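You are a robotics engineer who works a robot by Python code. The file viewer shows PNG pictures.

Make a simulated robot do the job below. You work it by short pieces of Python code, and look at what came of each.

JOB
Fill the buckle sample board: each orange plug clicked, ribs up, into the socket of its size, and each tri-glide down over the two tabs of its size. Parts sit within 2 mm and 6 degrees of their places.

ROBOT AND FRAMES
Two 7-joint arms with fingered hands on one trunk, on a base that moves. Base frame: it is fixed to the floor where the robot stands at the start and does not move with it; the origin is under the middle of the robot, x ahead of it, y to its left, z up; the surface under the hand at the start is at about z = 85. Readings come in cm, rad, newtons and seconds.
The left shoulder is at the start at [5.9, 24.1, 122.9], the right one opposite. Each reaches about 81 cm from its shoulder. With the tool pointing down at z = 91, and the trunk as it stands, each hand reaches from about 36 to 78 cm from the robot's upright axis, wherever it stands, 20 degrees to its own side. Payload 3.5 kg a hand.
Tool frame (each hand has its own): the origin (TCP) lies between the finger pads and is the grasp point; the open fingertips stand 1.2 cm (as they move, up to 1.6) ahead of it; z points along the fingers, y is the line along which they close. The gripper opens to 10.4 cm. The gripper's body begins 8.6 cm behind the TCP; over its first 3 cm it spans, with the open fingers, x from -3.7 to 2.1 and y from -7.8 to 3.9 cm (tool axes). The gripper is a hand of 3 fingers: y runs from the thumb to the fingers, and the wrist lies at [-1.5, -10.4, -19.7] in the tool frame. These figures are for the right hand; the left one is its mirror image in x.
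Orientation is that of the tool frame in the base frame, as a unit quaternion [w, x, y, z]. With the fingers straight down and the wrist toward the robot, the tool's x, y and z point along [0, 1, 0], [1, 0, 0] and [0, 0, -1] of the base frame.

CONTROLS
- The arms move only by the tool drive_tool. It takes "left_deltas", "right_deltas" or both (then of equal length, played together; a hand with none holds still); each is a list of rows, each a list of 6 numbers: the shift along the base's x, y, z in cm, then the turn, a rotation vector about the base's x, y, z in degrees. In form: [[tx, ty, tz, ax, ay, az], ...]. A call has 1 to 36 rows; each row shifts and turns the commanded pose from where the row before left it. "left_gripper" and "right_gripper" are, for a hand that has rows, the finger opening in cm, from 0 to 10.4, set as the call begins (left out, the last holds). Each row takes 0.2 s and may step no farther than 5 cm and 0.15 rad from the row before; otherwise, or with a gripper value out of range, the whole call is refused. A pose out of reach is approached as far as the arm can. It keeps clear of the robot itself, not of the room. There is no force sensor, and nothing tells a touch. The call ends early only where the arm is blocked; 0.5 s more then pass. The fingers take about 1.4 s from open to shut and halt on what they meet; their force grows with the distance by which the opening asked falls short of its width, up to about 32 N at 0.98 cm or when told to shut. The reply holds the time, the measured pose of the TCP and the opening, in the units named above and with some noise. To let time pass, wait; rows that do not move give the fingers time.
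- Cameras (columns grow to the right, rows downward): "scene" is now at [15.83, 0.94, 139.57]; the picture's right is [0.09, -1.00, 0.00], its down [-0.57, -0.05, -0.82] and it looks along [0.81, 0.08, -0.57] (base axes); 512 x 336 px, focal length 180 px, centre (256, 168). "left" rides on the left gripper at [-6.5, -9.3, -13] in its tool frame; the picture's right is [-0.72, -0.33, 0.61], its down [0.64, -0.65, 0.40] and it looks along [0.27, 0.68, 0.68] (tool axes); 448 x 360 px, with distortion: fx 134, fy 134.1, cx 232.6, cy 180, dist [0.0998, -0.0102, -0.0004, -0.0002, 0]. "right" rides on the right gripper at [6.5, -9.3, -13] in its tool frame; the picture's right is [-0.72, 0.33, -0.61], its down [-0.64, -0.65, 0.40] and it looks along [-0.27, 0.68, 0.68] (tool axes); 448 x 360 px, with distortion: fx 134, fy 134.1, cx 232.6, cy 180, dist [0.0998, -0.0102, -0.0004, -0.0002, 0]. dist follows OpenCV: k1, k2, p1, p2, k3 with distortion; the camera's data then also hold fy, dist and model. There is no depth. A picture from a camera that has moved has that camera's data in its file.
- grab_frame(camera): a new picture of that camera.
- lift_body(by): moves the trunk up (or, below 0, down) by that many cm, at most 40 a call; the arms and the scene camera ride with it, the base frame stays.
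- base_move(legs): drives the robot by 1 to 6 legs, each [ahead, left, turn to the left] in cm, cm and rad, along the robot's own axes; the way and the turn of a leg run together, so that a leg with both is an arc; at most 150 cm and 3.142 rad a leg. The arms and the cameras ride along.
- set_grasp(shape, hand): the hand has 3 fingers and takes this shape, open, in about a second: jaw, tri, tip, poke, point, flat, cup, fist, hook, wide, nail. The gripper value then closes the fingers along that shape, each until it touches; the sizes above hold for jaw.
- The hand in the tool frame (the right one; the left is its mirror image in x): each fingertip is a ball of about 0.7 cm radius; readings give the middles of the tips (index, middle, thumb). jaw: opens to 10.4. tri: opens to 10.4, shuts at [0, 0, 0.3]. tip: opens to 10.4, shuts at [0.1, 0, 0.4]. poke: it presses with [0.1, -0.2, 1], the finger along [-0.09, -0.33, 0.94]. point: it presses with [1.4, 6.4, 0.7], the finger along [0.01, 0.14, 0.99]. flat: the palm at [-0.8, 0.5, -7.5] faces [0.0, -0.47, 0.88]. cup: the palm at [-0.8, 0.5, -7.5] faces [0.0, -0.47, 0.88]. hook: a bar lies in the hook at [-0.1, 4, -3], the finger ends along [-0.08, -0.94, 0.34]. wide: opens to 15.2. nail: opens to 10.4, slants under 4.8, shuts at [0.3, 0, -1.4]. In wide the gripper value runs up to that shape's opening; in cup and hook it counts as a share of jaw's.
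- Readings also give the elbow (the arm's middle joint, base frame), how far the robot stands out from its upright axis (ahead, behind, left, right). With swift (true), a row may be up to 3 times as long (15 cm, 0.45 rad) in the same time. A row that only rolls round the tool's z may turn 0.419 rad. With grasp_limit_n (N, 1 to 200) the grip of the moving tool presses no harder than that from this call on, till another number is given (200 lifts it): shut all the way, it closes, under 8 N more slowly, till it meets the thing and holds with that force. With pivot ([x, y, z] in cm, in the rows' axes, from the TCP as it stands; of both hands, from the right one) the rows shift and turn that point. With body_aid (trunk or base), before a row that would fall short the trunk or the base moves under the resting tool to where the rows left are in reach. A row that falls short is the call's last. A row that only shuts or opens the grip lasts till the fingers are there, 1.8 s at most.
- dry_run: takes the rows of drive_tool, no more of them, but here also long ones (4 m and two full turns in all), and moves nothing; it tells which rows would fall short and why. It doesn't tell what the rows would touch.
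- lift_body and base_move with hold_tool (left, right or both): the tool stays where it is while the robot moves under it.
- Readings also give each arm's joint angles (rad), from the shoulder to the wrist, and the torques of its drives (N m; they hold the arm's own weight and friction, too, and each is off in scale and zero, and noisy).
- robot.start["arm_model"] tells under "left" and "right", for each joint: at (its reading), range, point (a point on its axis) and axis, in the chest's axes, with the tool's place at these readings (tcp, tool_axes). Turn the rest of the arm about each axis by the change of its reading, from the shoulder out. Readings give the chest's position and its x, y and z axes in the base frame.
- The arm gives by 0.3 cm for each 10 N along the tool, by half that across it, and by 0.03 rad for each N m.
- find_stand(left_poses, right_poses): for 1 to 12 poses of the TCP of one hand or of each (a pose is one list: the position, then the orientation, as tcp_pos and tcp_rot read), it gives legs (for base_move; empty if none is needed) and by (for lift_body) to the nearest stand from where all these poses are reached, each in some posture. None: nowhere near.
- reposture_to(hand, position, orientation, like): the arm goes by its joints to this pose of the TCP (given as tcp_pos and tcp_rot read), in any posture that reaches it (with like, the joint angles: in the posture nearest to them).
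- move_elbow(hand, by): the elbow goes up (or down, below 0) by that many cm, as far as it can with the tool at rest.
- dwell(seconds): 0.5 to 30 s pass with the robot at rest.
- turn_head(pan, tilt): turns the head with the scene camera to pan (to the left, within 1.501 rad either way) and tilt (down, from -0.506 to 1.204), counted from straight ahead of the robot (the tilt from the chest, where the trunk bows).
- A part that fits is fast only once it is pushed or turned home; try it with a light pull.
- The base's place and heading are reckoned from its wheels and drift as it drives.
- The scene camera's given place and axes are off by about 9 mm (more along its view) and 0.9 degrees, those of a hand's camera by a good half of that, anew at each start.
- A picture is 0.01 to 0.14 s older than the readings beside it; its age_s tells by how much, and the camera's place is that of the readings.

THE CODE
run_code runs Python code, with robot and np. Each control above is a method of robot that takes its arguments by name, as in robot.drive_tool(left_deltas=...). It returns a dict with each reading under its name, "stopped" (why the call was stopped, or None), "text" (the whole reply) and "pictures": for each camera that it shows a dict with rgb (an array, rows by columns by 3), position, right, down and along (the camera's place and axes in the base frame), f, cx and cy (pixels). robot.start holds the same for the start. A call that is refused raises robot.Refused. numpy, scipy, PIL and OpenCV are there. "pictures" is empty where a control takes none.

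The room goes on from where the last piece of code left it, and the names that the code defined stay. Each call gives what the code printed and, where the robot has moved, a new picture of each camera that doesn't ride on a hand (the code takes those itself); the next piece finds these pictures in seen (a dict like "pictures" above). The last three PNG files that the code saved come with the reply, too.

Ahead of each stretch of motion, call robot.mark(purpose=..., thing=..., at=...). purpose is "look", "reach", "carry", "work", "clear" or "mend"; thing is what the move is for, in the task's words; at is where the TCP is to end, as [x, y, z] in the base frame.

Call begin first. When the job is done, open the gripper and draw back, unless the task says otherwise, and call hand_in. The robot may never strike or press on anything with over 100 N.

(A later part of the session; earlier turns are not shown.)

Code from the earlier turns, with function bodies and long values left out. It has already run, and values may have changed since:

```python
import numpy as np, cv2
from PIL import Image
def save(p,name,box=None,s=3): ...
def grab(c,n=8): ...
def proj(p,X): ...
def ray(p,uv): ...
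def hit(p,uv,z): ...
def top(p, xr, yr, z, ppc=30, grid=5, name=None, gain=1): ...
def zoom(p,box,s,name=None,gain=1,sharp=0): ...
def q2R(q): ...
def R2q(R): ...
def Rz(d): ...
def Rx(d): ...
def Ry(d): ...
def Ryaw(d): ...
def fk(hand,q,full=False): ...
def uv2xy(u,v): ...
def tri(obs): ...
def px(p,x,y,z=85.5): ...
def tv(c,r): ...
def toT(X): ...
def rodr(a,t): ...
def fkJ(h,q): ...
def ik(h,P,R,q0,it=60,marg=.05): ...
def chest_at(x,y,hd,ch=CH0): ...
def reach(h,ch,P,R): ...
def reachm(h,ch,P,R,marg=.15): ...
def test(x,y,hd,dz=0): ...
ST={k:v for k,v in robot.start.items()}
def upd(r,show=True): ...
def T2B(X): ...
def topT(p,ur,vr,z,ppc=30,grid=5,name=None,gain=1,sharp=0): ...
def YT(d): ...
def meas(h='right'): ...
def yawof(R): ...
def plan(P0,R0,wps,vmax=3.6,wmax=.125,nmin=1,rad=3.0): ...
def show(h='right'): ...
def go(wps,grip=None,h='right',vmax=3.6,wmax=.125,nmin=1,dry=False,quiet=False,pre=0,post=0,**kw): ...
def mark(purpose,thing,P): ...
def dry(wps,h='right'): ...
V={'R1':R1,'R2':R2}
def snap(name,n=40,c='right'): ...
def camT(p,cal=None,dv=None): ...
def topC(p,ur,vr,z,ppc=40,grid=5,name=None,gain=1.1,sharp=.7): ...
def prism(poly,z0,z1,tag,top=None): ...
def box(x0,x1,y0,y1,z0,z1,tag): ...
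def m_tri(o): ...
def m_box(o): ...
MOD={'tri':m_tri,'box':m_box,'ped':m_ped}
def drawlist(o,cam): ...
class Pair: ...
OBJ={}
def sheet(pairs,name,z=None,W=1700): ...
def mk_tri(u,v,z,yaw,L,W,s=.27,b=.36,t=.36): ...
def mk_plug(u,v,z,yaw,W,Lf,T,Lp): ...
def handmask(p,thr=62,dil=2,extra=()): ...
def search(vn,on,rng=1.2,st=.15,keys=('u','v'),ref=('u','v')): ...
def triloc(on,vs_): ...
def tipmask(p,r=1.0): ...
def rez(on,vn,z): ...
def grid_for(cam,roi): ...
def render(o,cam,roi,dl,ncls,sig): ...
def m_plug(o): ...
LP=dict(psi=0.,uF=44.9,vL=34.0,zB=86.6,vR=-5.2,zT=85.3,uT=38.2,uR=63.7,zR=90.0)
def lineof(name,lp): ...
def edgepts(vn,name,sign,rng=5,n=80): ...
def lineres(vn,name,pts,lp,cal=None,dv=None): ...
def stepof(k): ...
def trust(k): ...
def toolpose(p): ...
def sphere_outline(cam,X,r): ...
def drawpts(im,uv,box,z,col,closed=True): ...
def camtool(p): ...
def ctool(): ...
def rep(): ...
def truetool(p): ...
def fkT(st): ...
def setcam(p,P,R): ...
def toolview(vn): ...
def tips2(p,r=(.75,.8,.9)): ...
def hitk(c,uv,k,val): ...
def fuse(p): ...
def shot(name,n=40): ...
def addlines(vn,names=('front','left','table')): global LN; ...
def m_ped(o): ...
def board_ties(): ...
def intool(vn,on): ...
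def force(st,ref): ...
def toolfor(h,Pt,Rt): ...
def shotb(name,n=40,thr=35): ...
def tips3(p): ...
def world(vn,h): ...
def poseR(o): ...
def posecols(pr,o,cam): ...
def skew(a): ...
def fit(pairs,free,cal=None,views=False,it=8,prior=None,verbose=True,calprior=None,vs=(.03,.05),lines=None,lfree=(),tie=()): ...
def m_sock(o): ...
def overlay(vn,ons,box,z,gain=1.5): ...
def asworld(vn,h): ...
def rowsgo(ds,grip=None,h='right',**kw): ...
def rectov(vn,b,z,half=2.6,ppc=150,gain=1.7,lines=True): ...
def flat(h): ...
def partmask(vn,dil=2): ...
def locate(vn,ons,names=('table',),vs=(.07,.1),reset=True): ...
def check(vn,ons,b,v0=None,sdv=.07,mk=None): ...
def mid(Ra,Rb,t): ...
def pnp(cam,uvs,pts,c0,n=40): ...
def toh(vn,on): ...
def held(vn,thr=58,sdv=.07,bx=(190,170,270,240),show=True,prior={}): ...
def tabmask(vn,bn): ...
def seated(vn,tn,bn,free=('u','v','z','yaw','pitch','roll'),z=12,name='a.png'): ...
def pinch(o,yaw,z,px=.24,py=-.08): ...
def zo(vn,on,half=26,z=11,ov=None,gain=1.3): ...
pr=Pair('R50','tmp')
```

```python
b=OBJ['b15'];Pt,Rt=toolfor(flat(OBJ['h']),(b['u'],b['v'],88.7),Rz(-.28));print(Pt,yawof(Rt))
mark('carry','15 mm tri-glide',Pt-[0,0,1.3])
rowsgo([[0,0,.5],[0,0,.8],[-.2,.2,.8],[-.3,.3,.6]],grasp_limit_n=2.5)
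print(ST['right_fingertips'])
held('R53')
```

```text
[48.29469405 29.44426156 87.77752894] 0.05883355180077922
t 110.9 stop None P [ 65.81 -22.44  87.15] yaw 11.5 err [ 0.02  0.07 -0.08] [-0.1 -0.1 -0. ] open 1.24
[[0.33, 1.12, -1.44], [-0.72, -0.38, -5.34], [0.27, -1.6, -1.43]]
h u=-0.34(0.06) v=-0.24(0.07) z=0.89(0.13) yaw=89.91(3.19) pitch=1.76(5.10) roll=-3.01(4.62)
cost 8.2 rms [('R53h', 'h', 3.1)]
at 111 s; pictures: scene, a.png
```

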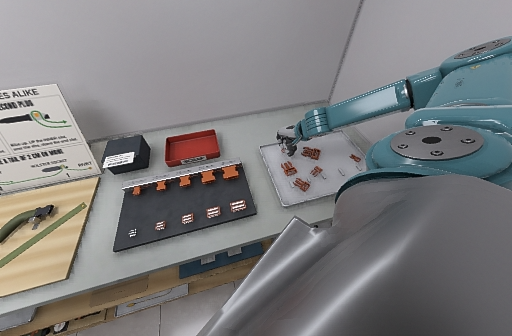

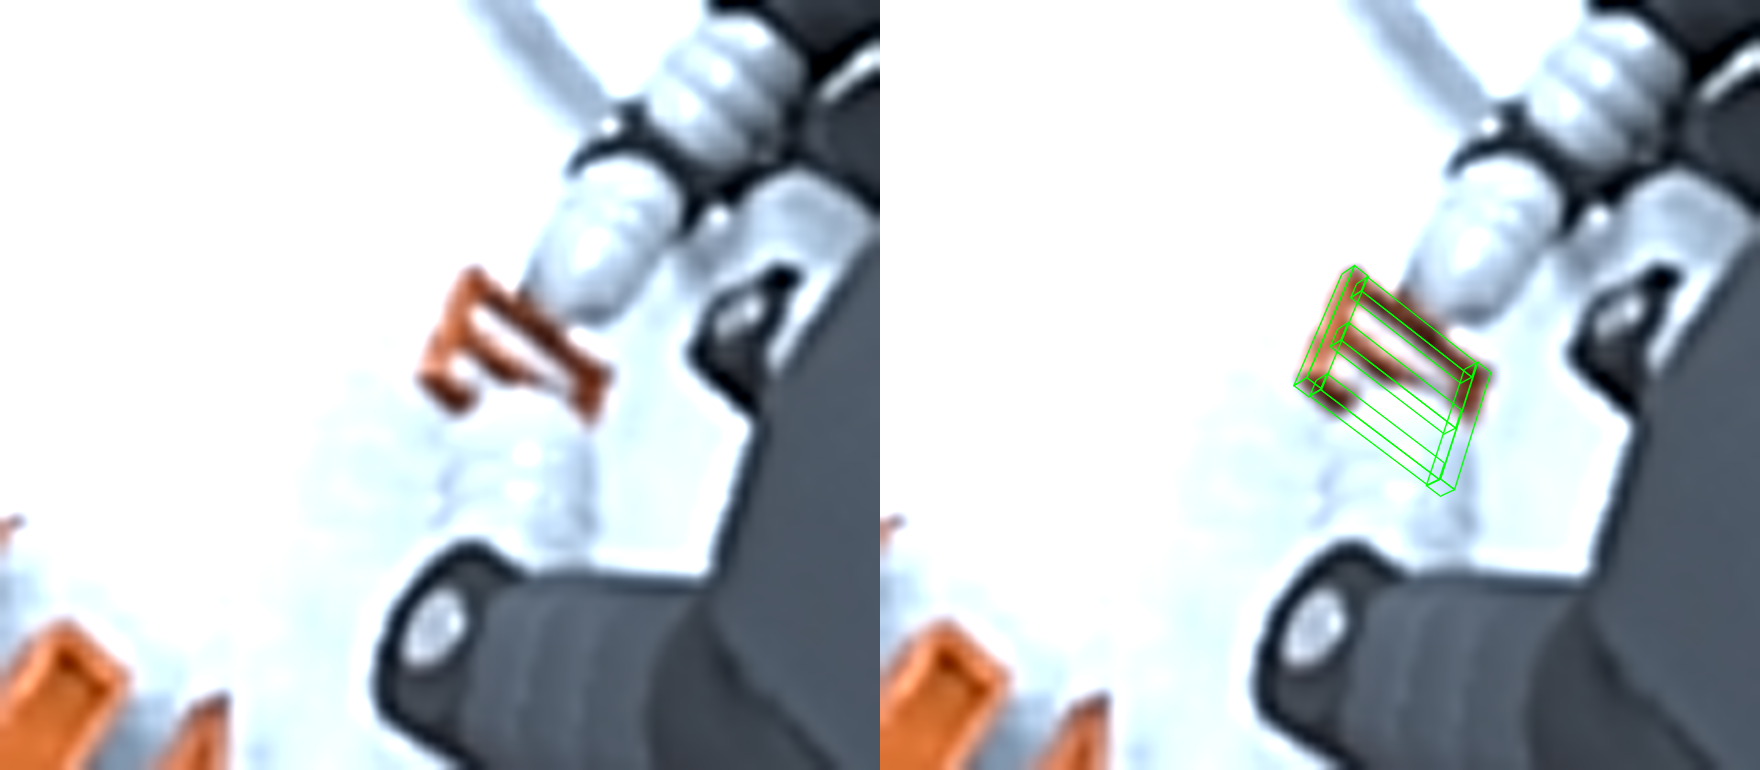

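```python
b=OBJ['b15'];Pt,Rt=toolfor(flat(OBJ['h']),(b['u'],b['v'],88.65),Rz(-.28));print(Pt,yawof(Rt))
wp=[((62.5,-18,88.4),YT(10)),((56,-8,88.9),YT(7)),((53.5,3,88.6),YT(4)),((52.3,17,88.4),YT(1)),((49.2,27.5,88.3),Rt),(Pt,Rt)]
go(wp,vmax=4.0,dry=True)
go(wp,vmax=4.0)
print(ST['right_fingertips'])
p=shotb('R54')
Image.fromarray(np.clip(V['R54']['rgb']*1.3,0,255).astype(np.uint8)).resize((1344,1080),Image.BICUBIC).save('b.png')
```

```text
[48.43837406 29.39792982 87.75940616] -0.19463098712418467
16 every row is in reach
right fingertips at the last pose, as now bent (base frame): [[37.7, 43.9, 89.1], [36.5, 42.3, 93.0], [35.0, 43.0, 89.2]]
t 114.5 stop None P [48.56 29.23 87.71] yaw -0.1 err [ 0.12 -0.16 -0.05] [-0.1  0.1  0.1] open 1.24
[[0.33, 1.12, -1.44], [-0.72, -0.38, -5.34], [0.27, -1.6, -1.43]]
at 115 s; pictures: scene, b.png
```

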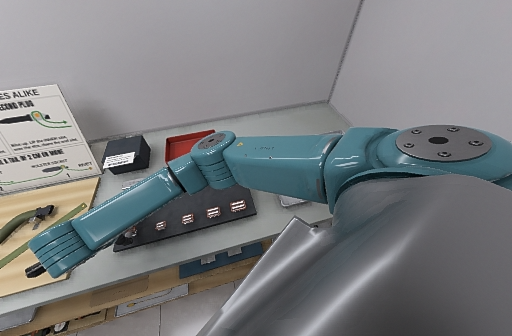

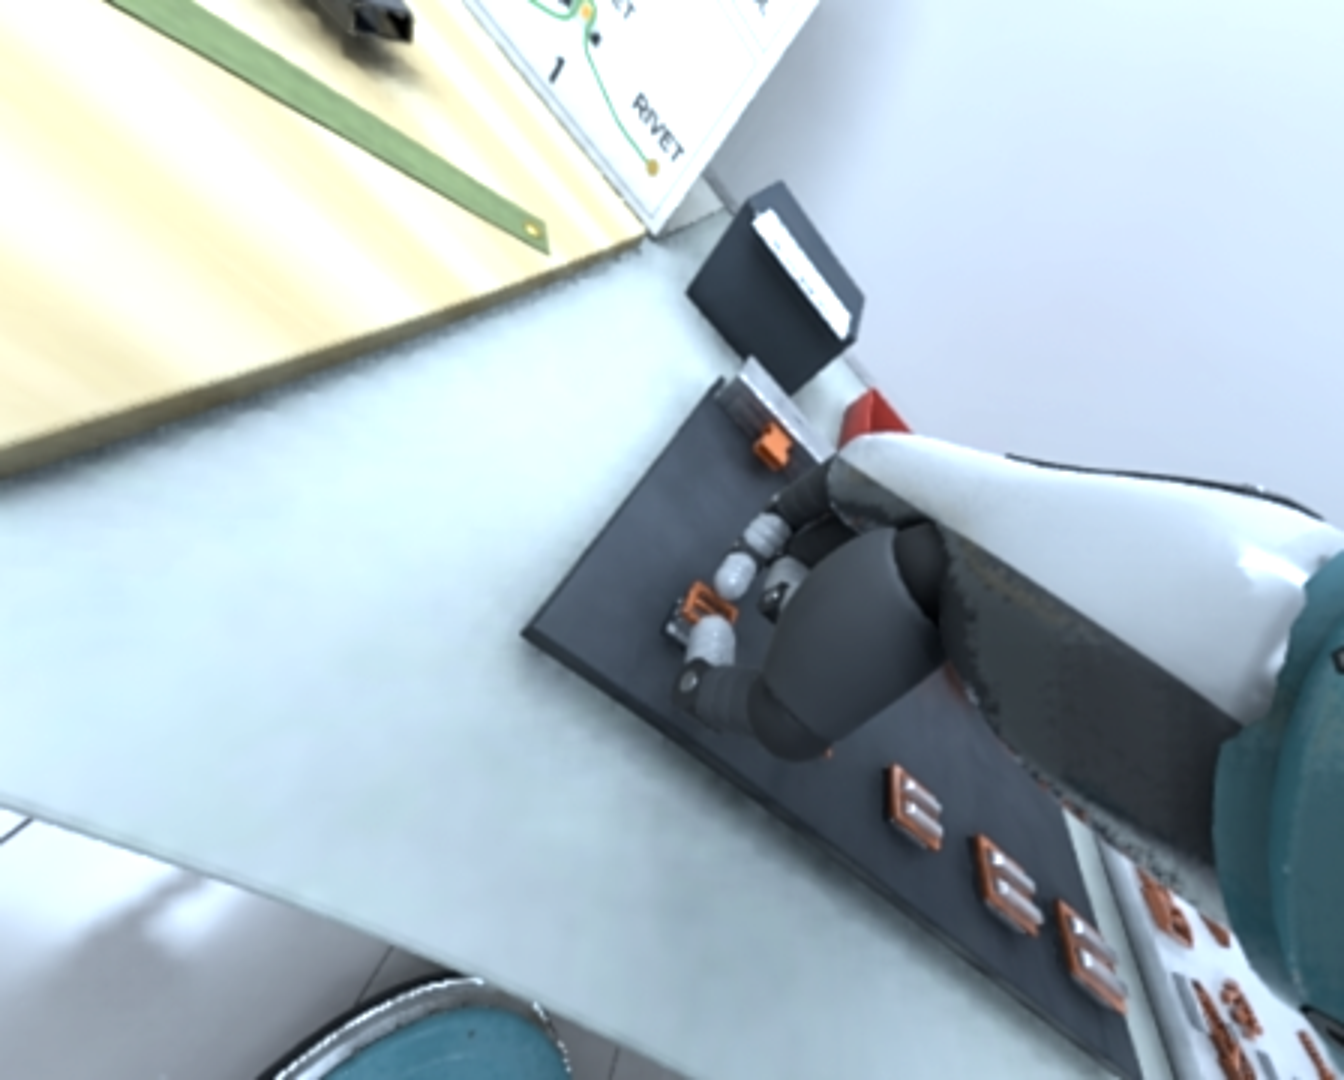

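```python
print(LP)
X,Rw,e=check('R54',['b15','s15','t25s'],'b15')
```

```text
{'psi': -0.2813248203582945, 'uF': 44.626571761405735, 'vL': 34.6610197798508, 'zB': 86.49938433058678, 'vR': -5.2, 'zT': 85.0226021489273, 'uT': 37.76400596656803, 'uR': 63.7, 'zR': 90.0}
lines [0.13]
R54 [-0.08  0.    0.07 -0.   -0.04  0.06]; cost 52.3 rms [('R54', 'b15', 5.1), ('R54', 's15', 4.2), ('R54', 't25s', 4.1)]
tool [48.64 29.26 87.63] minus cmd [ 0.2  -0.14 -0.13]
h u=-0.42(0.06) v=-0.24(0.07) z=1.01(0.12) yaw=89.60(2.79) pitch=2.70(3.72) roll=-9.12(4.25)
cost 11.0 rms [('R54h', 'h', 3.5)]
part [48.4  29.68 88.63] [-0.5  2.7 -9.1] minus target [ 0.2  -0.06  1.47]
at 115 s; pictures: a.png
```

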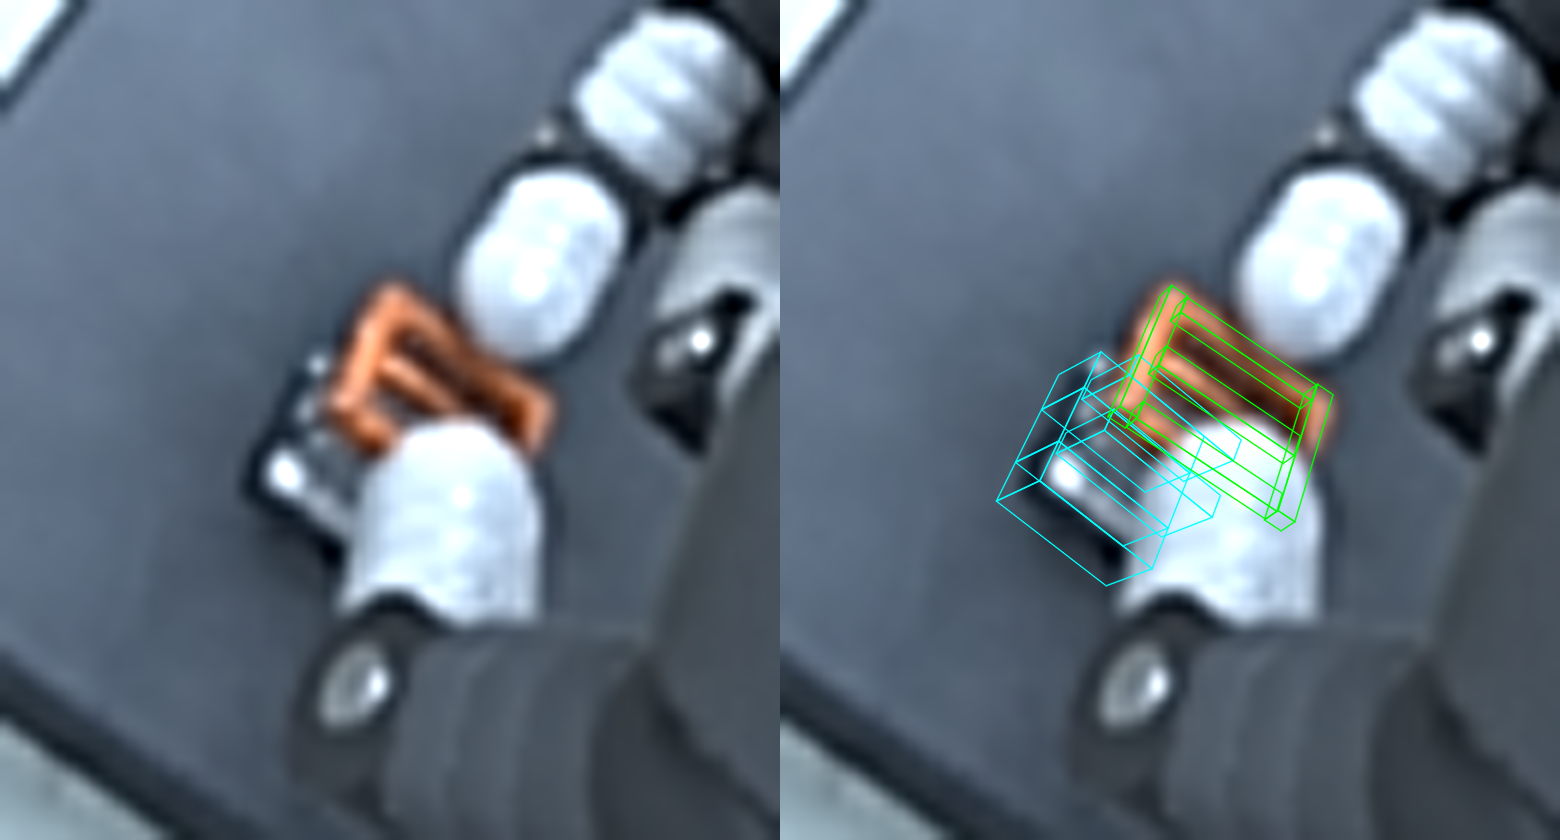

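```python
rowsgo([[-.1,.03,-.15],[-.08,.02,-.15]])
X,Rw,e=check('R55',['b15','s15','t25s'],'b15')
```

```text
t 115.2 stop None P [48.32 29.49 87.5 ] yaw -0.1 err [0.06 0.05 0.04] [ 0.2 -0.   0.1] open 1.24
lines [0.07]
R55 [-0.01 -0.02  0.1  -0.01  0.    0.02]; cost 47.7 rms [('R55', 'b15', 5.0), ('R55', 's15', 4.1), ('R55', 't25s', 4.2)]
tool [48.41 29.35 87.45] minus cmd [ 0.15 -0.1  -0.01]
h u=-0.43(0.06) v=-0.24(0.07) z=1.04(0.12) yaw=89.19(2.98) pitch=4.38(3.87) roll=-8.84(4.15)
cost 11.8 rms [('R55h', 'h', 3.7)]
part [48.17 29.78 88.49] [-0.8  4.3 -8.7] minus target [-0.03  0.04  1.33]
at 115 s; pictures: scene, a.png
```

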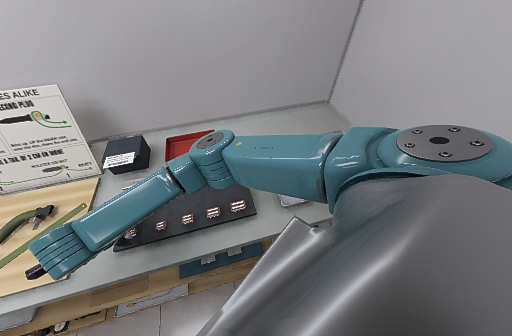

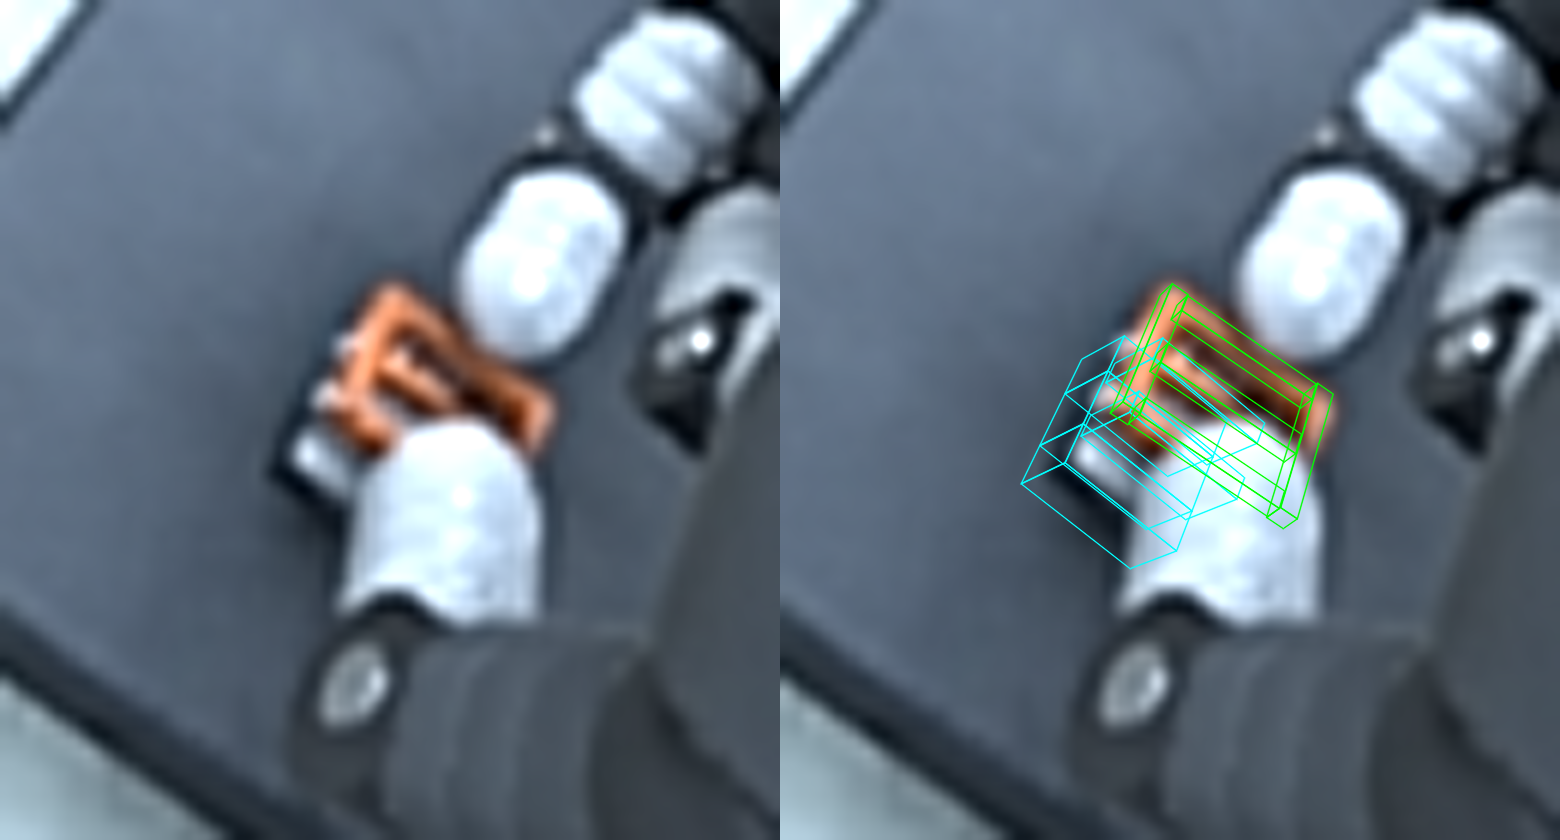

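```python
rowsgo([[0,0,-.25],[0,0,-.25],[0,0,-.25],[0,0,-.2]])
print(ST['right_fingertips'],force(ST,V['R55']['st']))
X,Rw,e=check('R56',['b15','s15','t25s'],'b15')
```

```text
t 116.4 stop None P [48.31 29.34 86.6 ] yaw -0.1 err [ 0.05 -0.11  0.09] [ 0.2 -0.   0.1] open 1.29
[[0.33, 1.12, -1.44], [-0.72, -0.38, -5.34], [0.27, -1.6, -1.43]] [-0.  -0.   1.8]
lines [0.16]
R56 [-0.06 -0.01  0.08  0.   -0.04  0.07]; cost 58.6 rms [('R56', 'b15', 5.8), ('R56', 's15', 4.3), ('R56', 't25s', 4.2)]
tool [48.38 29.33 86.52] minus cmd [ 0.12 -0.12  0.01]
h u=-0.44(0.06) v=-0.24(0.07) z=1.00(0.12) yaw=91.89(3.29) pitch=1.49(5.29) roll=2.99(5.70)
cost 10.6 rms [('R56h', 'h', 3.5)]
part [48.14 29.77 87.52] [1.8 1.5 3.2] minus target [-0.06  0.03  0.36]
at 116 s; pictures: scene, a.png
```

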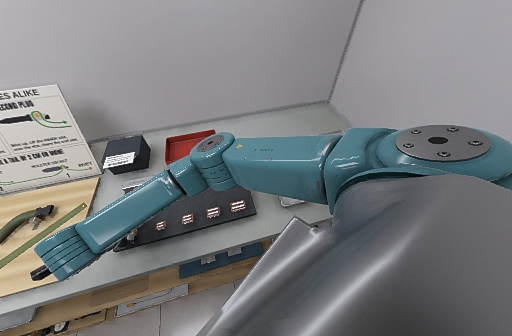

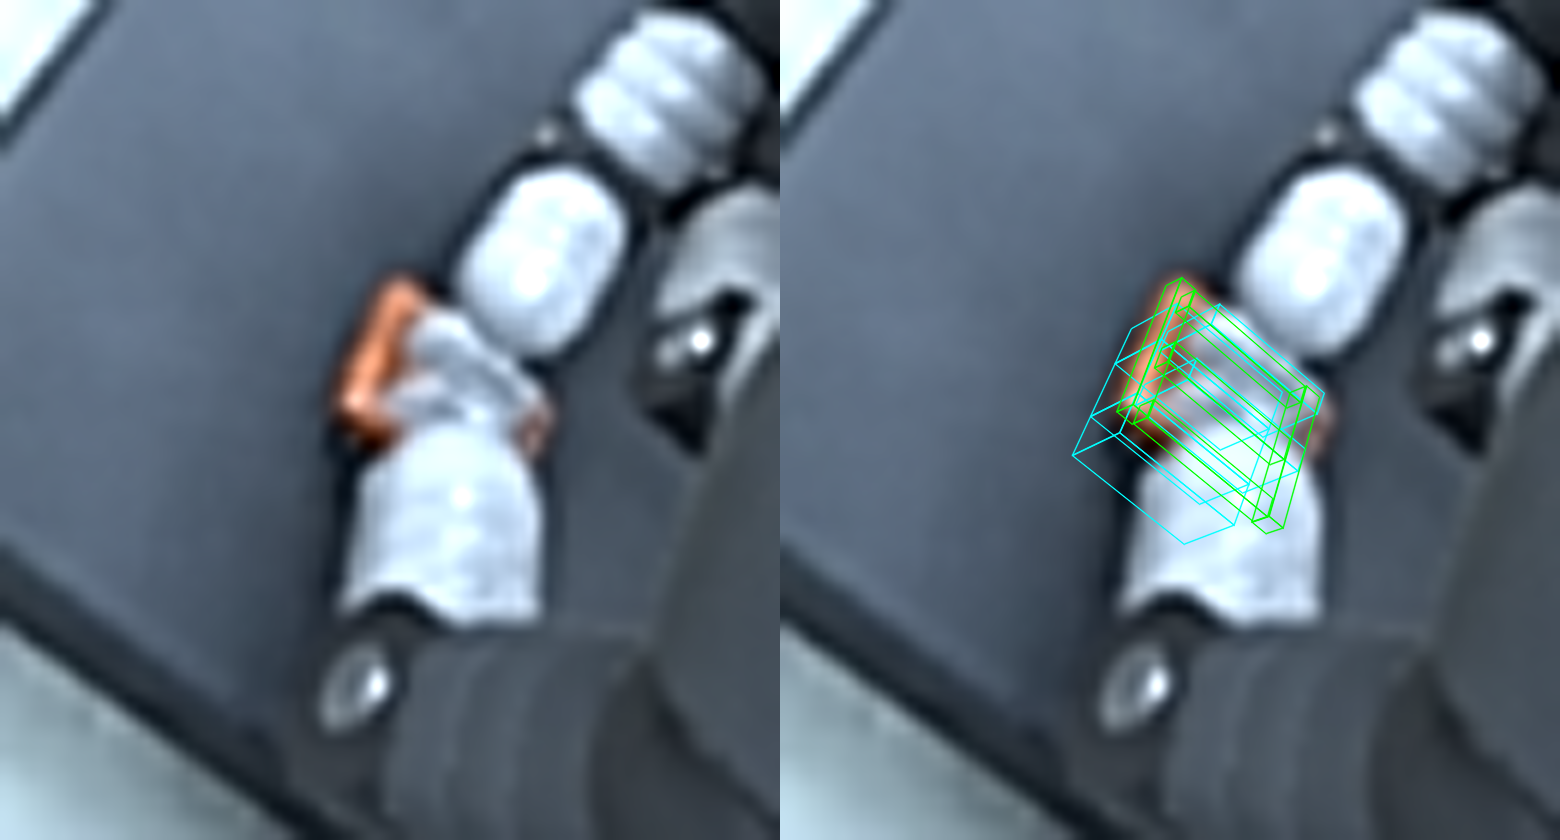

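```python
mark('clear','15 mm tri-glide',(48.3,29.4,88.8))
rowsgo([[0,0,0]],grip=3.4,grasp_limit_n=200)
p=shotb('R57');locate('R57',['s15','t25s'])
b=OBJ['b15'];OBJ['t15s']=dict(OBJ['t15'],u=b['u'],v=b['v'],z=87.33,yaw=-.3,pitch=0,roll=0)
seated('R57','t15s','b15',z=14)
for k in ['p38','p32','p25','p20','p15','s38','s32','s25','s20','s15']: print(k,{a:round(v,2) for a,v in OBJ[k].items() if not isinstance(v,str)})
```

```text
t 117.6 stop None P [48.3  29.33 86.55] yaw -0.1 err [ 0.04 -0.12  0.04] [ 0.2 -0.   0.1] open 3.3
lines [0.16]
R57 [-0.03 -0.01  0.07 -0.01 -0.    0.06]; cost 47.7 rms [('R57', 's15', 4.0), ('R57', 't25s', 4.3)]
tool [48.38 29.35 86.46] minus cmd [ 0.12 -0.1  -0.05]
t15s u=48.21(0.10) v=29.74(0.07) z=87.49(0.12) yaw=0.93(4.17) pitch=1.55(4.94) roll=-0.28(3.98)
cost 5.5 rms [('R57', 't15s', 2.6)]
[0.01 0.01 0.33]
p38 {'u': 62.76, 'v': -33.03, 'z': 86.03, 'yaw': 51.04, 'pitch': 2.02, 'roll': 0, 'W': 4.97, 'Lf': 2.78, 'T': 0.98, 's': 0.46, 'fw': 0.35, 'xm': 1.34, 'bm': 0.6, 'be': 0.48, 'Lp': 3.99, 'xs': 1.83, 'ys': 1.8, 'ws': 0.32, 'tp': 0.58, 'yo': 2.39, 'yt': 1.7, 'wc': 1.08, 'Lc': 3.36, 'tc': 0.57, 'zm': 0.51, 'Tr': 0.61, 'zr': -0.3}
p32 {'u': 57.95, 'v': -21.23, 'z': 85.9, 'yaw': 6.07, 'pitch': 1.53, 'roll': 0, 'W': 4.15, 'Lf': 2.54, 'T': 0.92, 's': 0.35, 'fw': 0.32, 'xm': 1.16, 'bm': 0.54, 'be': 0.38, 'Lp': 3.57, 'xs': 1.64, 'ys': 1.52, 'ws': 0.29, 'tp': 0.55, 'yo': 2.02, 'yt': 1.39, 'wc': 0.98, 'Lc': 2.98, 'tc': 0.58, 'zm': 0.37, 'Tr': 0.81, 'zr': -0.15}
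p25 {'u': 50.33, 'v': -22.95, 'z': 85.91, 'yaw': 33.06, 'pitch': 1.4, 'roll': 0, 'W': 3.22, 'Lf': 2.13, 'T': 0.8, 's': 0.26, 'fw': 0.28, 'xm': 1.03, 'bm': 0.35, 'be': 0.3, 'Lp': 3.07, 'xs': 1.42, 'ys': 1.18, 'ws': 0.22, 'tp': 0.42, 'yo': 1.6, 'yt': 1.09, 'wc': 0.69, 'Lc': 2.65, 'tc': 0.44, 'zm': 0.37, 'Tr': 0.36, 'zr': -0.1}
p20 {'u': 54.53, 'v': -30.61, 'z': 85.7, 'yaw': 118.51, 'pitch': 1.25, 'roll': 0, 'W': 2.52, 'Lf': 1.91, 'T': 0.78, 's': 0.18, 'fw': 0.25, 'xm': 0.9, 'bm': 0.37, 'be': 0.31, 'Lp': 2.77, 'xs': 1.25, 'ys': 0.94, 'ws': 0.14, 'tp': 0.45, 'yo': 1.27, 'yt': 0.88, 'wc': 0.51, 'Lc': 2.32, 'tc': 0.41, 'zm': 0.33, 'Tr': 0.51, 'zr': -0.09}
p15 {'u': 55.67, 'v': -47.76, 'z': 85.73, 'yaw': 23.32, 'pitch': 2.24, 'roll': 0, 'W': 1.9, 'Lf': 1.5, 'T': 0.62, 's': 0.14, 'fw': 0.13, 'xm': 0.77, 'bm': 0.39, 'be': 0.14, 'Lp': 2.24, 'xs': 1.12, 'ys': 0.72, 'ws': 0.14, 'tp': 0.31, 'yo': 0.98, 'yt': 0.67, 'wc': 0.44, 'Lc': 1.97, 'tc': 0.3, 'zm': 0.36, 'Tr': 0.41, 'zr': -0.08}
s38 {'u': 58.32, 'v': -0.33, 'z': 88.32, 'yaw': -0.28, 'W': 4.92, 'T': 1.4, 'x1': 1.72, 'x2': 3.99, 'x3': 4.41, 'Wn': 3.7, 'w': 0.18}
s32 {'u': 58.85, 'v': 7.16, 'z': 88.3, 'yaw': -0.28, 'W': 4.13, 'T': 1.26, 'x1': 1.54, 'x2': 3.51, 'x3': 3.94, 'Wn': 3.04, 'w': 0.18}
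s25 {'u': 59.37, 'v': 14.67, 'z': 88.31, 'yaw': -0.28, 'W': 3.39, 'T': 1.0, 'x1': 1.5, 'x2': 2.91, 'x3': 3.56, 'Wn': 2.57, 'w': 0.18}
s20 {'u': 59.84, 'v': 22.17, 'z': 88.32, 'yaw': -0.28, 'W': 2.81, 'T': 0.9, 'x1': 1.3, 'x2': 2.49, 'x3': 3.15, 'Wn': 2.13, 'w': 0.18}
s15 {'u': 60.41, 'v': 29.68, 'z': 88.3, 'yaw': -0.28, 'W': 2.23, 'T': 0.8, 'x1': 1.07, 'x2': 2.09, 'x3': 2.69, 'Wn': 1.68, 'w': 0.18}
at 118 s; pictures: scene, a.png
```

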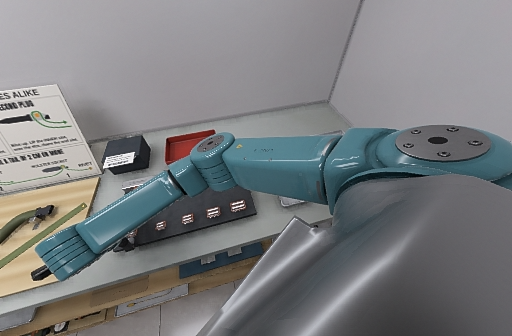

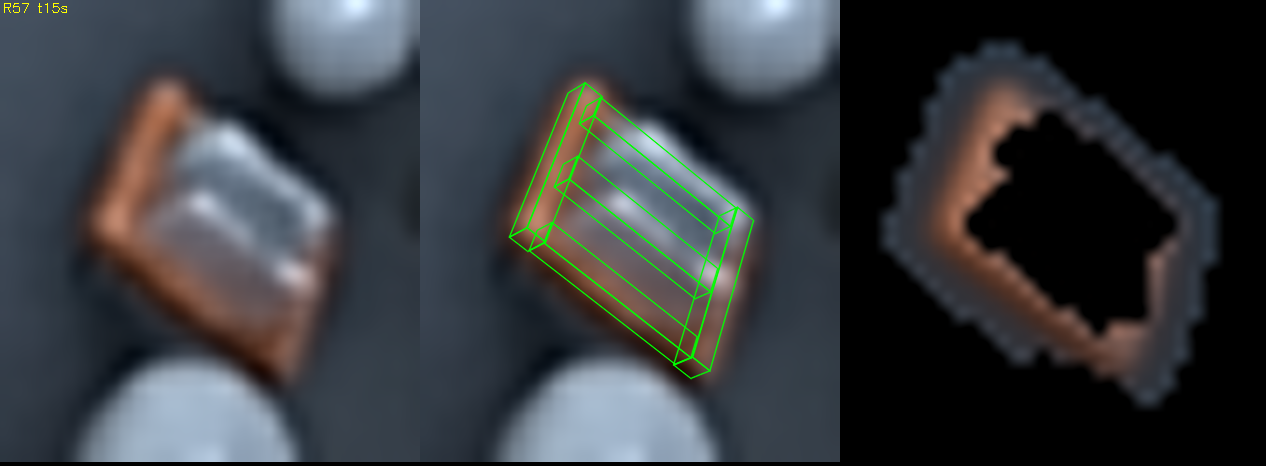

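```python
def zp(vn,X,half=20,z=14,ov=None,gain=1.3,sh=1):
    uv=proj(camT(V[vn]),np.array(X));x,y=int(uv[0]),int(uv[1]);bx=(max(x-half,0),max(y-half,0),max(x-half,0)+2*half,max(y-half,0)+2*half)
    return zoom(V[vn],bx,z,None,gain,sh) if ov is None else overlay(vn,ov,bx,z,gain)
def oc(on,dx=0): o=OBJ[on];return np.array([o['u'],o['v'],o['z']])+poseR(o)@[dx,0,0]
r1=np.hstack([zp('R48',oc(s,1)) for s in('s15','s20','s25')])
r2=np.hstack([zp('R48',oc(s,1),ov=[(s,(0,255,255))]) for s in('s15','s20','s25')])
Image.fromarray(np.vstack([r1,r2])).save('a.png')
for k in V:
    if k[-1]!='h':
        c=camT(V[k]);out=[]
        for s in('s38','s32','s25'):
            X=oc(s,1.5);uv=proj(c,X);d=(X-c['position'])
            if d@c['along']>3 and 10<uv[0]<438 and 10<uv[1]<350 and np.linalg.norm(d)<26: out.append((s,np.round(uv).astype(int).tolist(),round(np.linalg.norm(d))))
        if out: print(k,np.round(c['position']),out)
```

```text
R11 [ 42.  -2. 102.] [('s38', [286, 332], 23), ('s32', [289, 256], 25)]
R12 [ 55. -14.  99.] [('s38', [274, 234], 18), ('s32', [297, 216], 25)]
R13 [ 54. -14.  98.] [('s38', [279, 235], 18), ('s32', [301, 216], 24)]
R14 [ 54. -14. 101.] [('s38', [264, 237], 20), ('s32', [288, 219], 26)]
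R15 [ 58.   4. 102.] [('s38', [50, 318], 15)]
R16 [ 57.   5. 101.] [('s38', [14, 330], 14)]
R17 [ 57.   5. 101.] [('s38', [10, 328], 13)]
R21 [ 41.  -9. 100.] [('s38', [299, 251], 24)]
R22 [41. -9. 99.] [('s38', [309, 251], 23)]
R38 [ 42.  13. 100.] [('s25', [310, 344], 23)]
R39 [42. 13. 99.] [('s25', [317, 348], 22)]
R46 [ 39.  22. 100.] [('s25', [257, 150], 26)]
R47 [39. 21. 99.] [('s25', [261, 147], 25)]
R48 [39. 21. 99.] [('s25', [261, 147], 25)]
at 118 s; pictures: a.png
```

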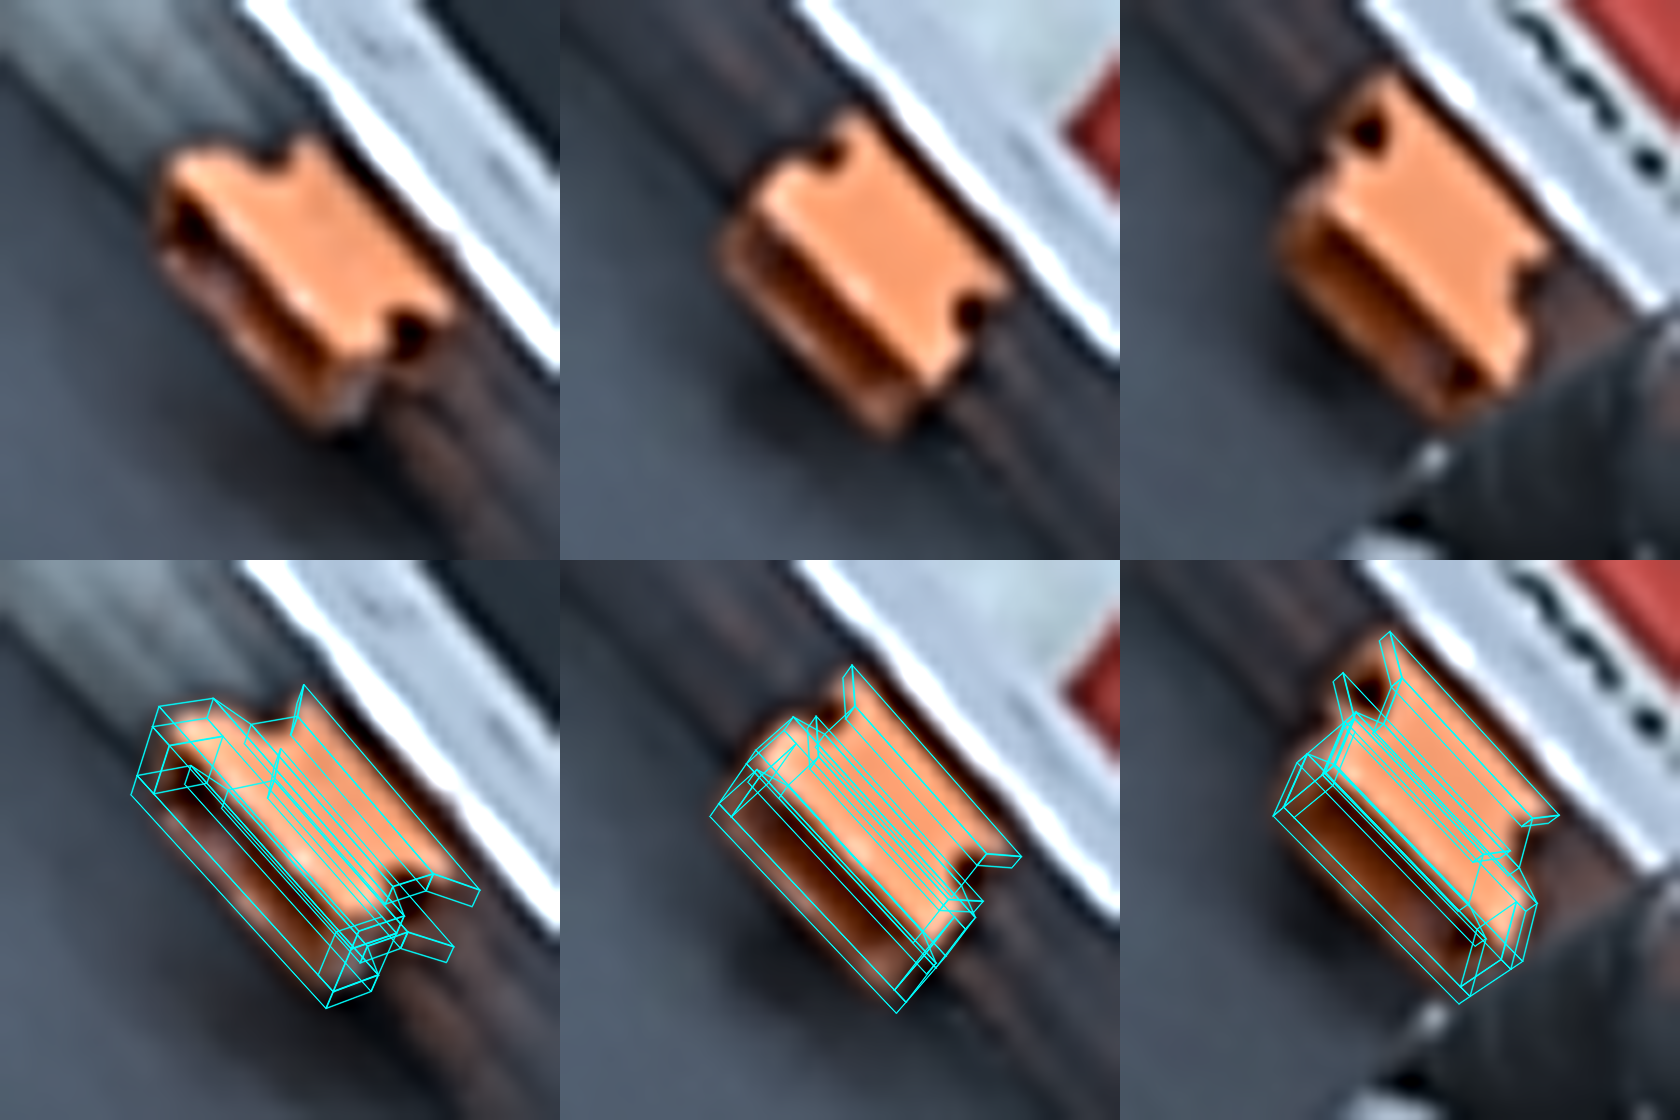

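```python
VIS={}
for on in ['p38','p32','p25','p20','p15']:
    o=OBJ[on];S=m_plug(o);VV=np.vstack([x[0] for x in S])@poseR(o).T+[o['u'],o['v'],o['z']];out=[]
    for k in V:
        if k[-1]=='h': continue
        c=camT(V[k]);d=oc(on)-c['position'];r=np.linalg.norm(d)
        if d@c['along']/r<.45 or r>30: continue
        uv=proj(c,VV);ins=(uv[:,0]>2)&(uv[:,0]<445)&(uv[:,1]>2)&(uv[:,1]<357)
        if ins.mean()<.9: continue
        m=V[k].get('mask');q=np.round(uv[ins]).astype(int)
        hid=0 if m is None else m[q[:,1],q[:,0]].mean()
        # hand region
        dl=poseR(o).T@d
        if hid<.15: out.append((k,round(r),round(np.degrees(np.arcsin(-d[2]/r))),round(np.degrees(np.arctan2(dl[1],dl[0]))),round(hid,2)))
    VIS[on]=out;print(on,out)
Image.fromarray(np.hstack([zp('R50',oc('p32',0),half=72,z=7,gain=1.5),zp('R50',oc('p38',0),half=56,z=9,gain=1.9)[:,200:-100]])).save('a.png')
```

```text
p38 [('R3', 22, 57, -44, np.float64(0.04)), ('R25', 24, 31, 4, np.float64(0.05)), ('R26', 24, 29, 4, np.float64(0.01)), ('R28', 24, 29, 3, np.float64(0.01)), ('R45', 24, 30, -53, np.float64(0.0)), ('R49', 21, 37, -115, np.float64(0.04)), ('R50', 20, 34, -115, np.float64(0.0)), ('R51', 20, 35, -115, np.float64(0.0)), ('R52', 20, 34, -115, np.float64(0.0)), ('R53', 22, 39, -113, np.float64(0.04))]
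p32 [('R2', 22, 65, -1, np.float64(0.0)), ('R3', 24, 52, 54, np.float64(0.0)), ('R45', 23, 32, 28, np.float64(0.0)), ('R49', 13, 73, -58, np.float64(0.0)), ('R50', 12, 72, -57, np.float64(0.0)), ('R51', 12, 72, -57, np.float64(0.0)), ('R52', 12, 72, -57, np.float64(0.0)), ('R53', 15, 72, -55, np.float64(0.0))]
p25 [('R2', 20, 85, -50, np.float64(0.0)), ('R3', 22, 59, 58, np.float64(0.0)), ('R18', 29, 27, 44, np.float64(0.0)), ('R19', 28, 25, 44, np.float64(0.0)), ('R20', 29, 29, 44, np.float64(0.0)), ('R29', 27, 28, 82, np.float64(0.01)), ('R30', 27, 28, 82, np.float64(0.02)), ('R31', 26, 26, 81, np.float64(0.0)), ('R32', 26, 26, 81, np.float64(0.0)), ('R33', 27, 29, 81, np.float64(0.0)), ('R34', 27, 27, 81, np.float64(0.0)), ('R35', 27, 27, 81, np.float64(0.0)), ('R36', 28, 24, 44, np.float64(0.0)), ('R37', 28, 24, 44, np.float64(0.0)), ('R45', 17, 45, 14, np.float64(0.0))]
p20 [('R3', 19, 75, -70, np.float64(0.0)), ('R5', 26, 30, -8, np.float64(0.06)), ('R6', 26, 28, -8, np.float64(0.0)), ('R7', 25, 27, -8, np.float64(0.0)), ('R8', 26, 27, -8, np.float64(0.0)), ('R9', 25, 27, -8, np.float64(0.0)), ('R10', 27, 34, -8, np.float64(0.01)), ('R23', 26, 30, -10, np.float64(0.01)), ('R24', 25, 28, -10, np.float64(0.0)), ('R45', 18, 45, -110, np.float64(0.0))]
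p15 [('R4', 18, 59, 127, np.float64(0.0)), ('R5', 15, 59, 123, np.float64(0.0)), ('R6', 14, 57, 124, np.float64(0.0)), ('R7', 14, 56, 124, np.float64(0.0)), ('R8', 14, 56, 124, np.float64(0.0)), ('R9', 14, 56, 124, np.float64(0.0)), ('R10', 17, 62, 124, np.float64(0.0)), ('R18', 17, 51, -21, np.float64(0.0)), ('R19', 16, 48, -21, np.float64(0.0)), ('R20', 18, 52, -21, np.float64(0.0)), ('R23', 15, 61, 119, np.float64(0.0)), ('R24', 14, 58, 120, np.float64(0.0)), ('R25', 14, 67, 0, np.float64(0.0)), ('R26', 13, 66, 0, np.float64(0.0)), ('R27', 13, 66, 1, np.float64(0.0)), ('R28', 13, 66, 0, np.float64(0.0)), ('R29', 14, 65, -165, np.float64(0.0)), ('R30', 14, 65, -165, np.float64(0.0)), ('R31', 13, 64, -166, np.float64(0.0)), ('R32', 13, 64, -165, np.float64(0.0)), ('R33', 14, 67, -167, np.float64(0.0)), ('R34', 14, 66, -172, np.float64(0.0)), ('R35', 14, 66, -172, np.float64(0.0)), ('R37', 16, 47, -22, np.float64(0.0)), ('R42', 19, 44, -146, np.float64(0.0)), ('R43', 18, 41, -146, np.float64(0.0)), ('R44', 17, 41, -147, np.float64(0.0))]
at 118 s; pictures: a.png
```

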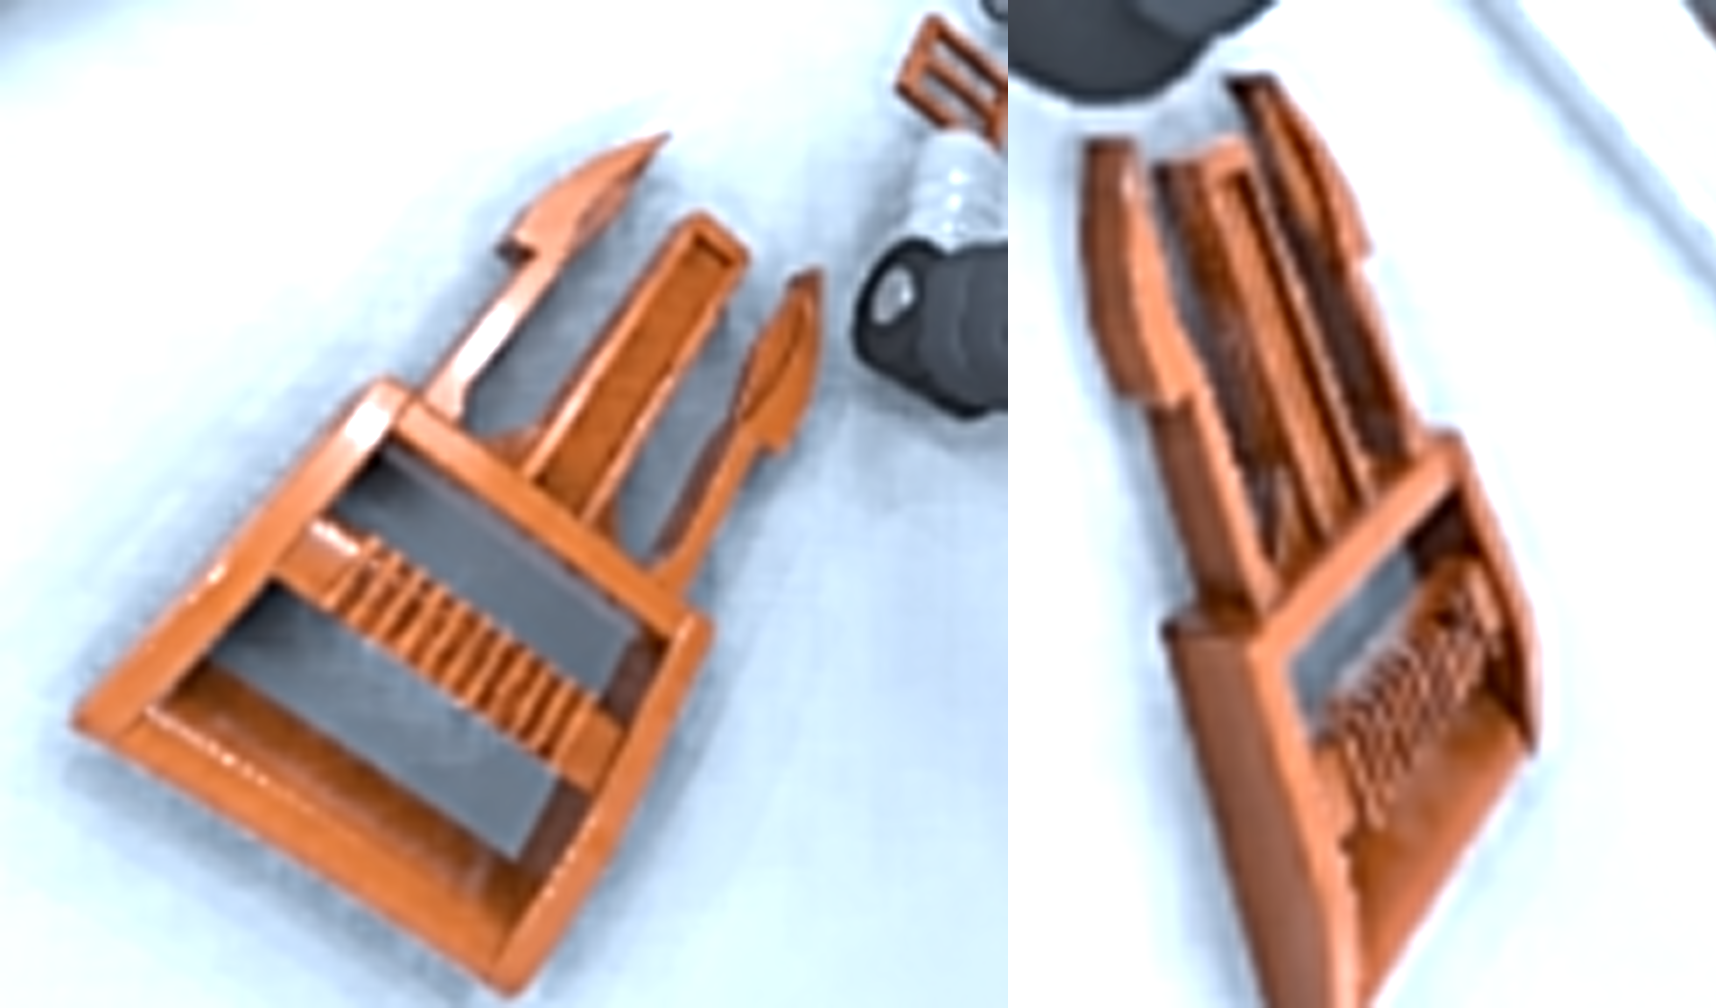

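```python
def loft(A,B,tag):
    A=np.array(A,float);B=np.array(B,float);n=len(A);Vx=np.vstack([A,B]);c=Vx.mean(0)
    F=[list(range(n,2*n)),list(range(n))[::-1]]+[[i,(i+1)%n,n+(i+1)%n,n+i] for i in range(n)]
    P=Vx[F[0]];N=np.cross(P,np.roll(P,-1,0)).sum(0)
    if N@(P.mean(0)-c)<0: F=[f[::-1] for f in F]
    return (Vx,F,tag)
def sec(x,g,yi,yo,z0,z1,c): return [(x,g*yi,z0),(x,g*(yo-c),z0),(x,g*yo,z0+c),(x,g*yo,z1-c),(x,g*(yo-c),z1),(x,g*yi,z1)]
def rsec(x,g,yi,yo,z0,z1): return [(x,g*yi,z0),(x,g*yo,z0),(x,g*yo,z1),(x,g*yi,z1)]
PK2='W Lf T s fw xm bm zm be be2 Lp xs ys ws tp yo yt wc Lc tc xk zt zb tt yi ym zp'.split()
def m_plug2(o):
    W,Lf,T,s,fw,xm,bm,zm,be,be2,Lp,xs,ys,ws,tp,yo,yt,wc,Lc,tc,xk,zt,zb,tt,yi,ym,zp=[o[k] for k in PK2]
    h=W/2-s;S=[];c=.085*T
    for g in(1,-1):
        S.append(loft(sec(-xk,g,h,W/2,-T/2,T/2,c),sec(0,g,h,W/2,-T/2,T/2,c),'f'))
        S.append(loft(sec(-Lf,g,h,W/2,zb,zt,c),sec(-xk,g,h,W/2,-T/2,T/2,c),'g'))
        S.append(box(0,xs,g*(ys-ws/2),g*(ys+ws/2),zp-tp/2,zp+tp/2,'p'))
        x2=xs+.45*(Lp-xs)
        S.append(loft(rsec(xs,g,ys-ws/2,yo,zp-tp/2,zp+tp/2),rsec(x2,g,yi,ym,zp-tp/2,zp+tp/2),'p'))
        S.append(loft(rsec(x2,g,yi,ym,zp-tp/2,zp+tp/2),rsec(Lp,g,yt-.04,yt+.04,zp-tt/2,zp+tt/2),'q'))
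    S.append(box(-fw,0,-h,h,-T/2,T/2,'f'))
    S.append(box(-xm-bm/2,-xm+bm/2,-h,h,zm-.35*T,zm,'m'))
    S.append(loft(*[[(-Lf,y,zb),(-Lf+be2,y,zb),(-Lf+be,y,zt),(-Lf,y,zt)] for y in(-h,h)],'e'))
    S.append(box(0,Lc,-wc/2,wc/2,zp-tc/2,zp+tc/2,'c'))
    return S
MOD['plug2']=m_plug2
OLD={k:dict(OBJ[k]) for k in['p38','p32','p25','p20','p15']}
o=OBJ['p32'];o.update(m='plug2',be2=.7,xk=1.2,zt=.1,zb=-.46,tt=.5,yi=1.28,ym=1.9,zp=0.)
def hm(vn):
    return V[vn].get('mask')
import time;t0=time.time()
vs32=['R2','R3','R45','R49','R50','R53']
prs=[Pair(vn,'p32',w=(.6 if vn in('R49','R50','R53') else 1)) for vn in vs32]
for vn in['R45','R49','R50','R53']: V[vn]['dv']=np.zeros(6)
pri={('p32',k):(o[k],.15) for k in PK2};pri[('p32','zp')]=(0,.002)
fit(prs,{'p32':['u','v','z','yaw','pitch']+PK2},views=['R45','R49','R50','R53'],vs=(.07,.1),it=8,prior=pri)
print(time.time()-t0);sheet(prs[2:5],'a.png',z=5)
```

```text
p32 u=57.95(0.02) v=-21.23(0.01) z=85.90(0.03) yaw=5.89(0.08) pitch=5.71(0.36) W=4.27(0.02) Lf=2.60(0.01) T=1.02(0.04) s=0.45(0.01) fw=0.36(0.01) xm=1.18(0.01) bm=0.56(0.01) zm=0.28(0.03) be=0.28(0.02) be2=0.73(0.01) Lp=3.57(0.04) xs=1.55(0.03) ys=1.51(0.01) ws=0.35(0.01) tp=0.75(0.04) yo=1.99(0.02) yt=1.41(0.02) wc=1.01(0.01) Lc=3.08(0.02) tc=0.73(0.05) xk=1.22(0.04) zt=-0.05(0.03) zb=-0.49(0.04) tt=0.70(0.09) yi=1.18(0.02) ym=2.03(0.02) zp=0.00(0.00)
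R45 [-0.17 -0.   -0.1  -0.02 -0.13 -0.07]; R49 [-0.17 -0.   -0.05  0.02 -0.08  0.03]; R50 [-0.17 -0.01 -0.07  0.03 -0.07 -0.  ]; R53 [-0.15  0.01 -0.07 -0.01 -0.08  0.03]; cost 1106.9 rms [('R2', 'p32', 4.0), ('R3', 'p32', 3.7), ('R45', 'p32', 5.2), ('R49', 'p32', 5.4), ('R50', 'p32', 5.8), ('R53', 'p32', 5.1)]
30.460278272628784
at 118 s; pictures: a.png
```

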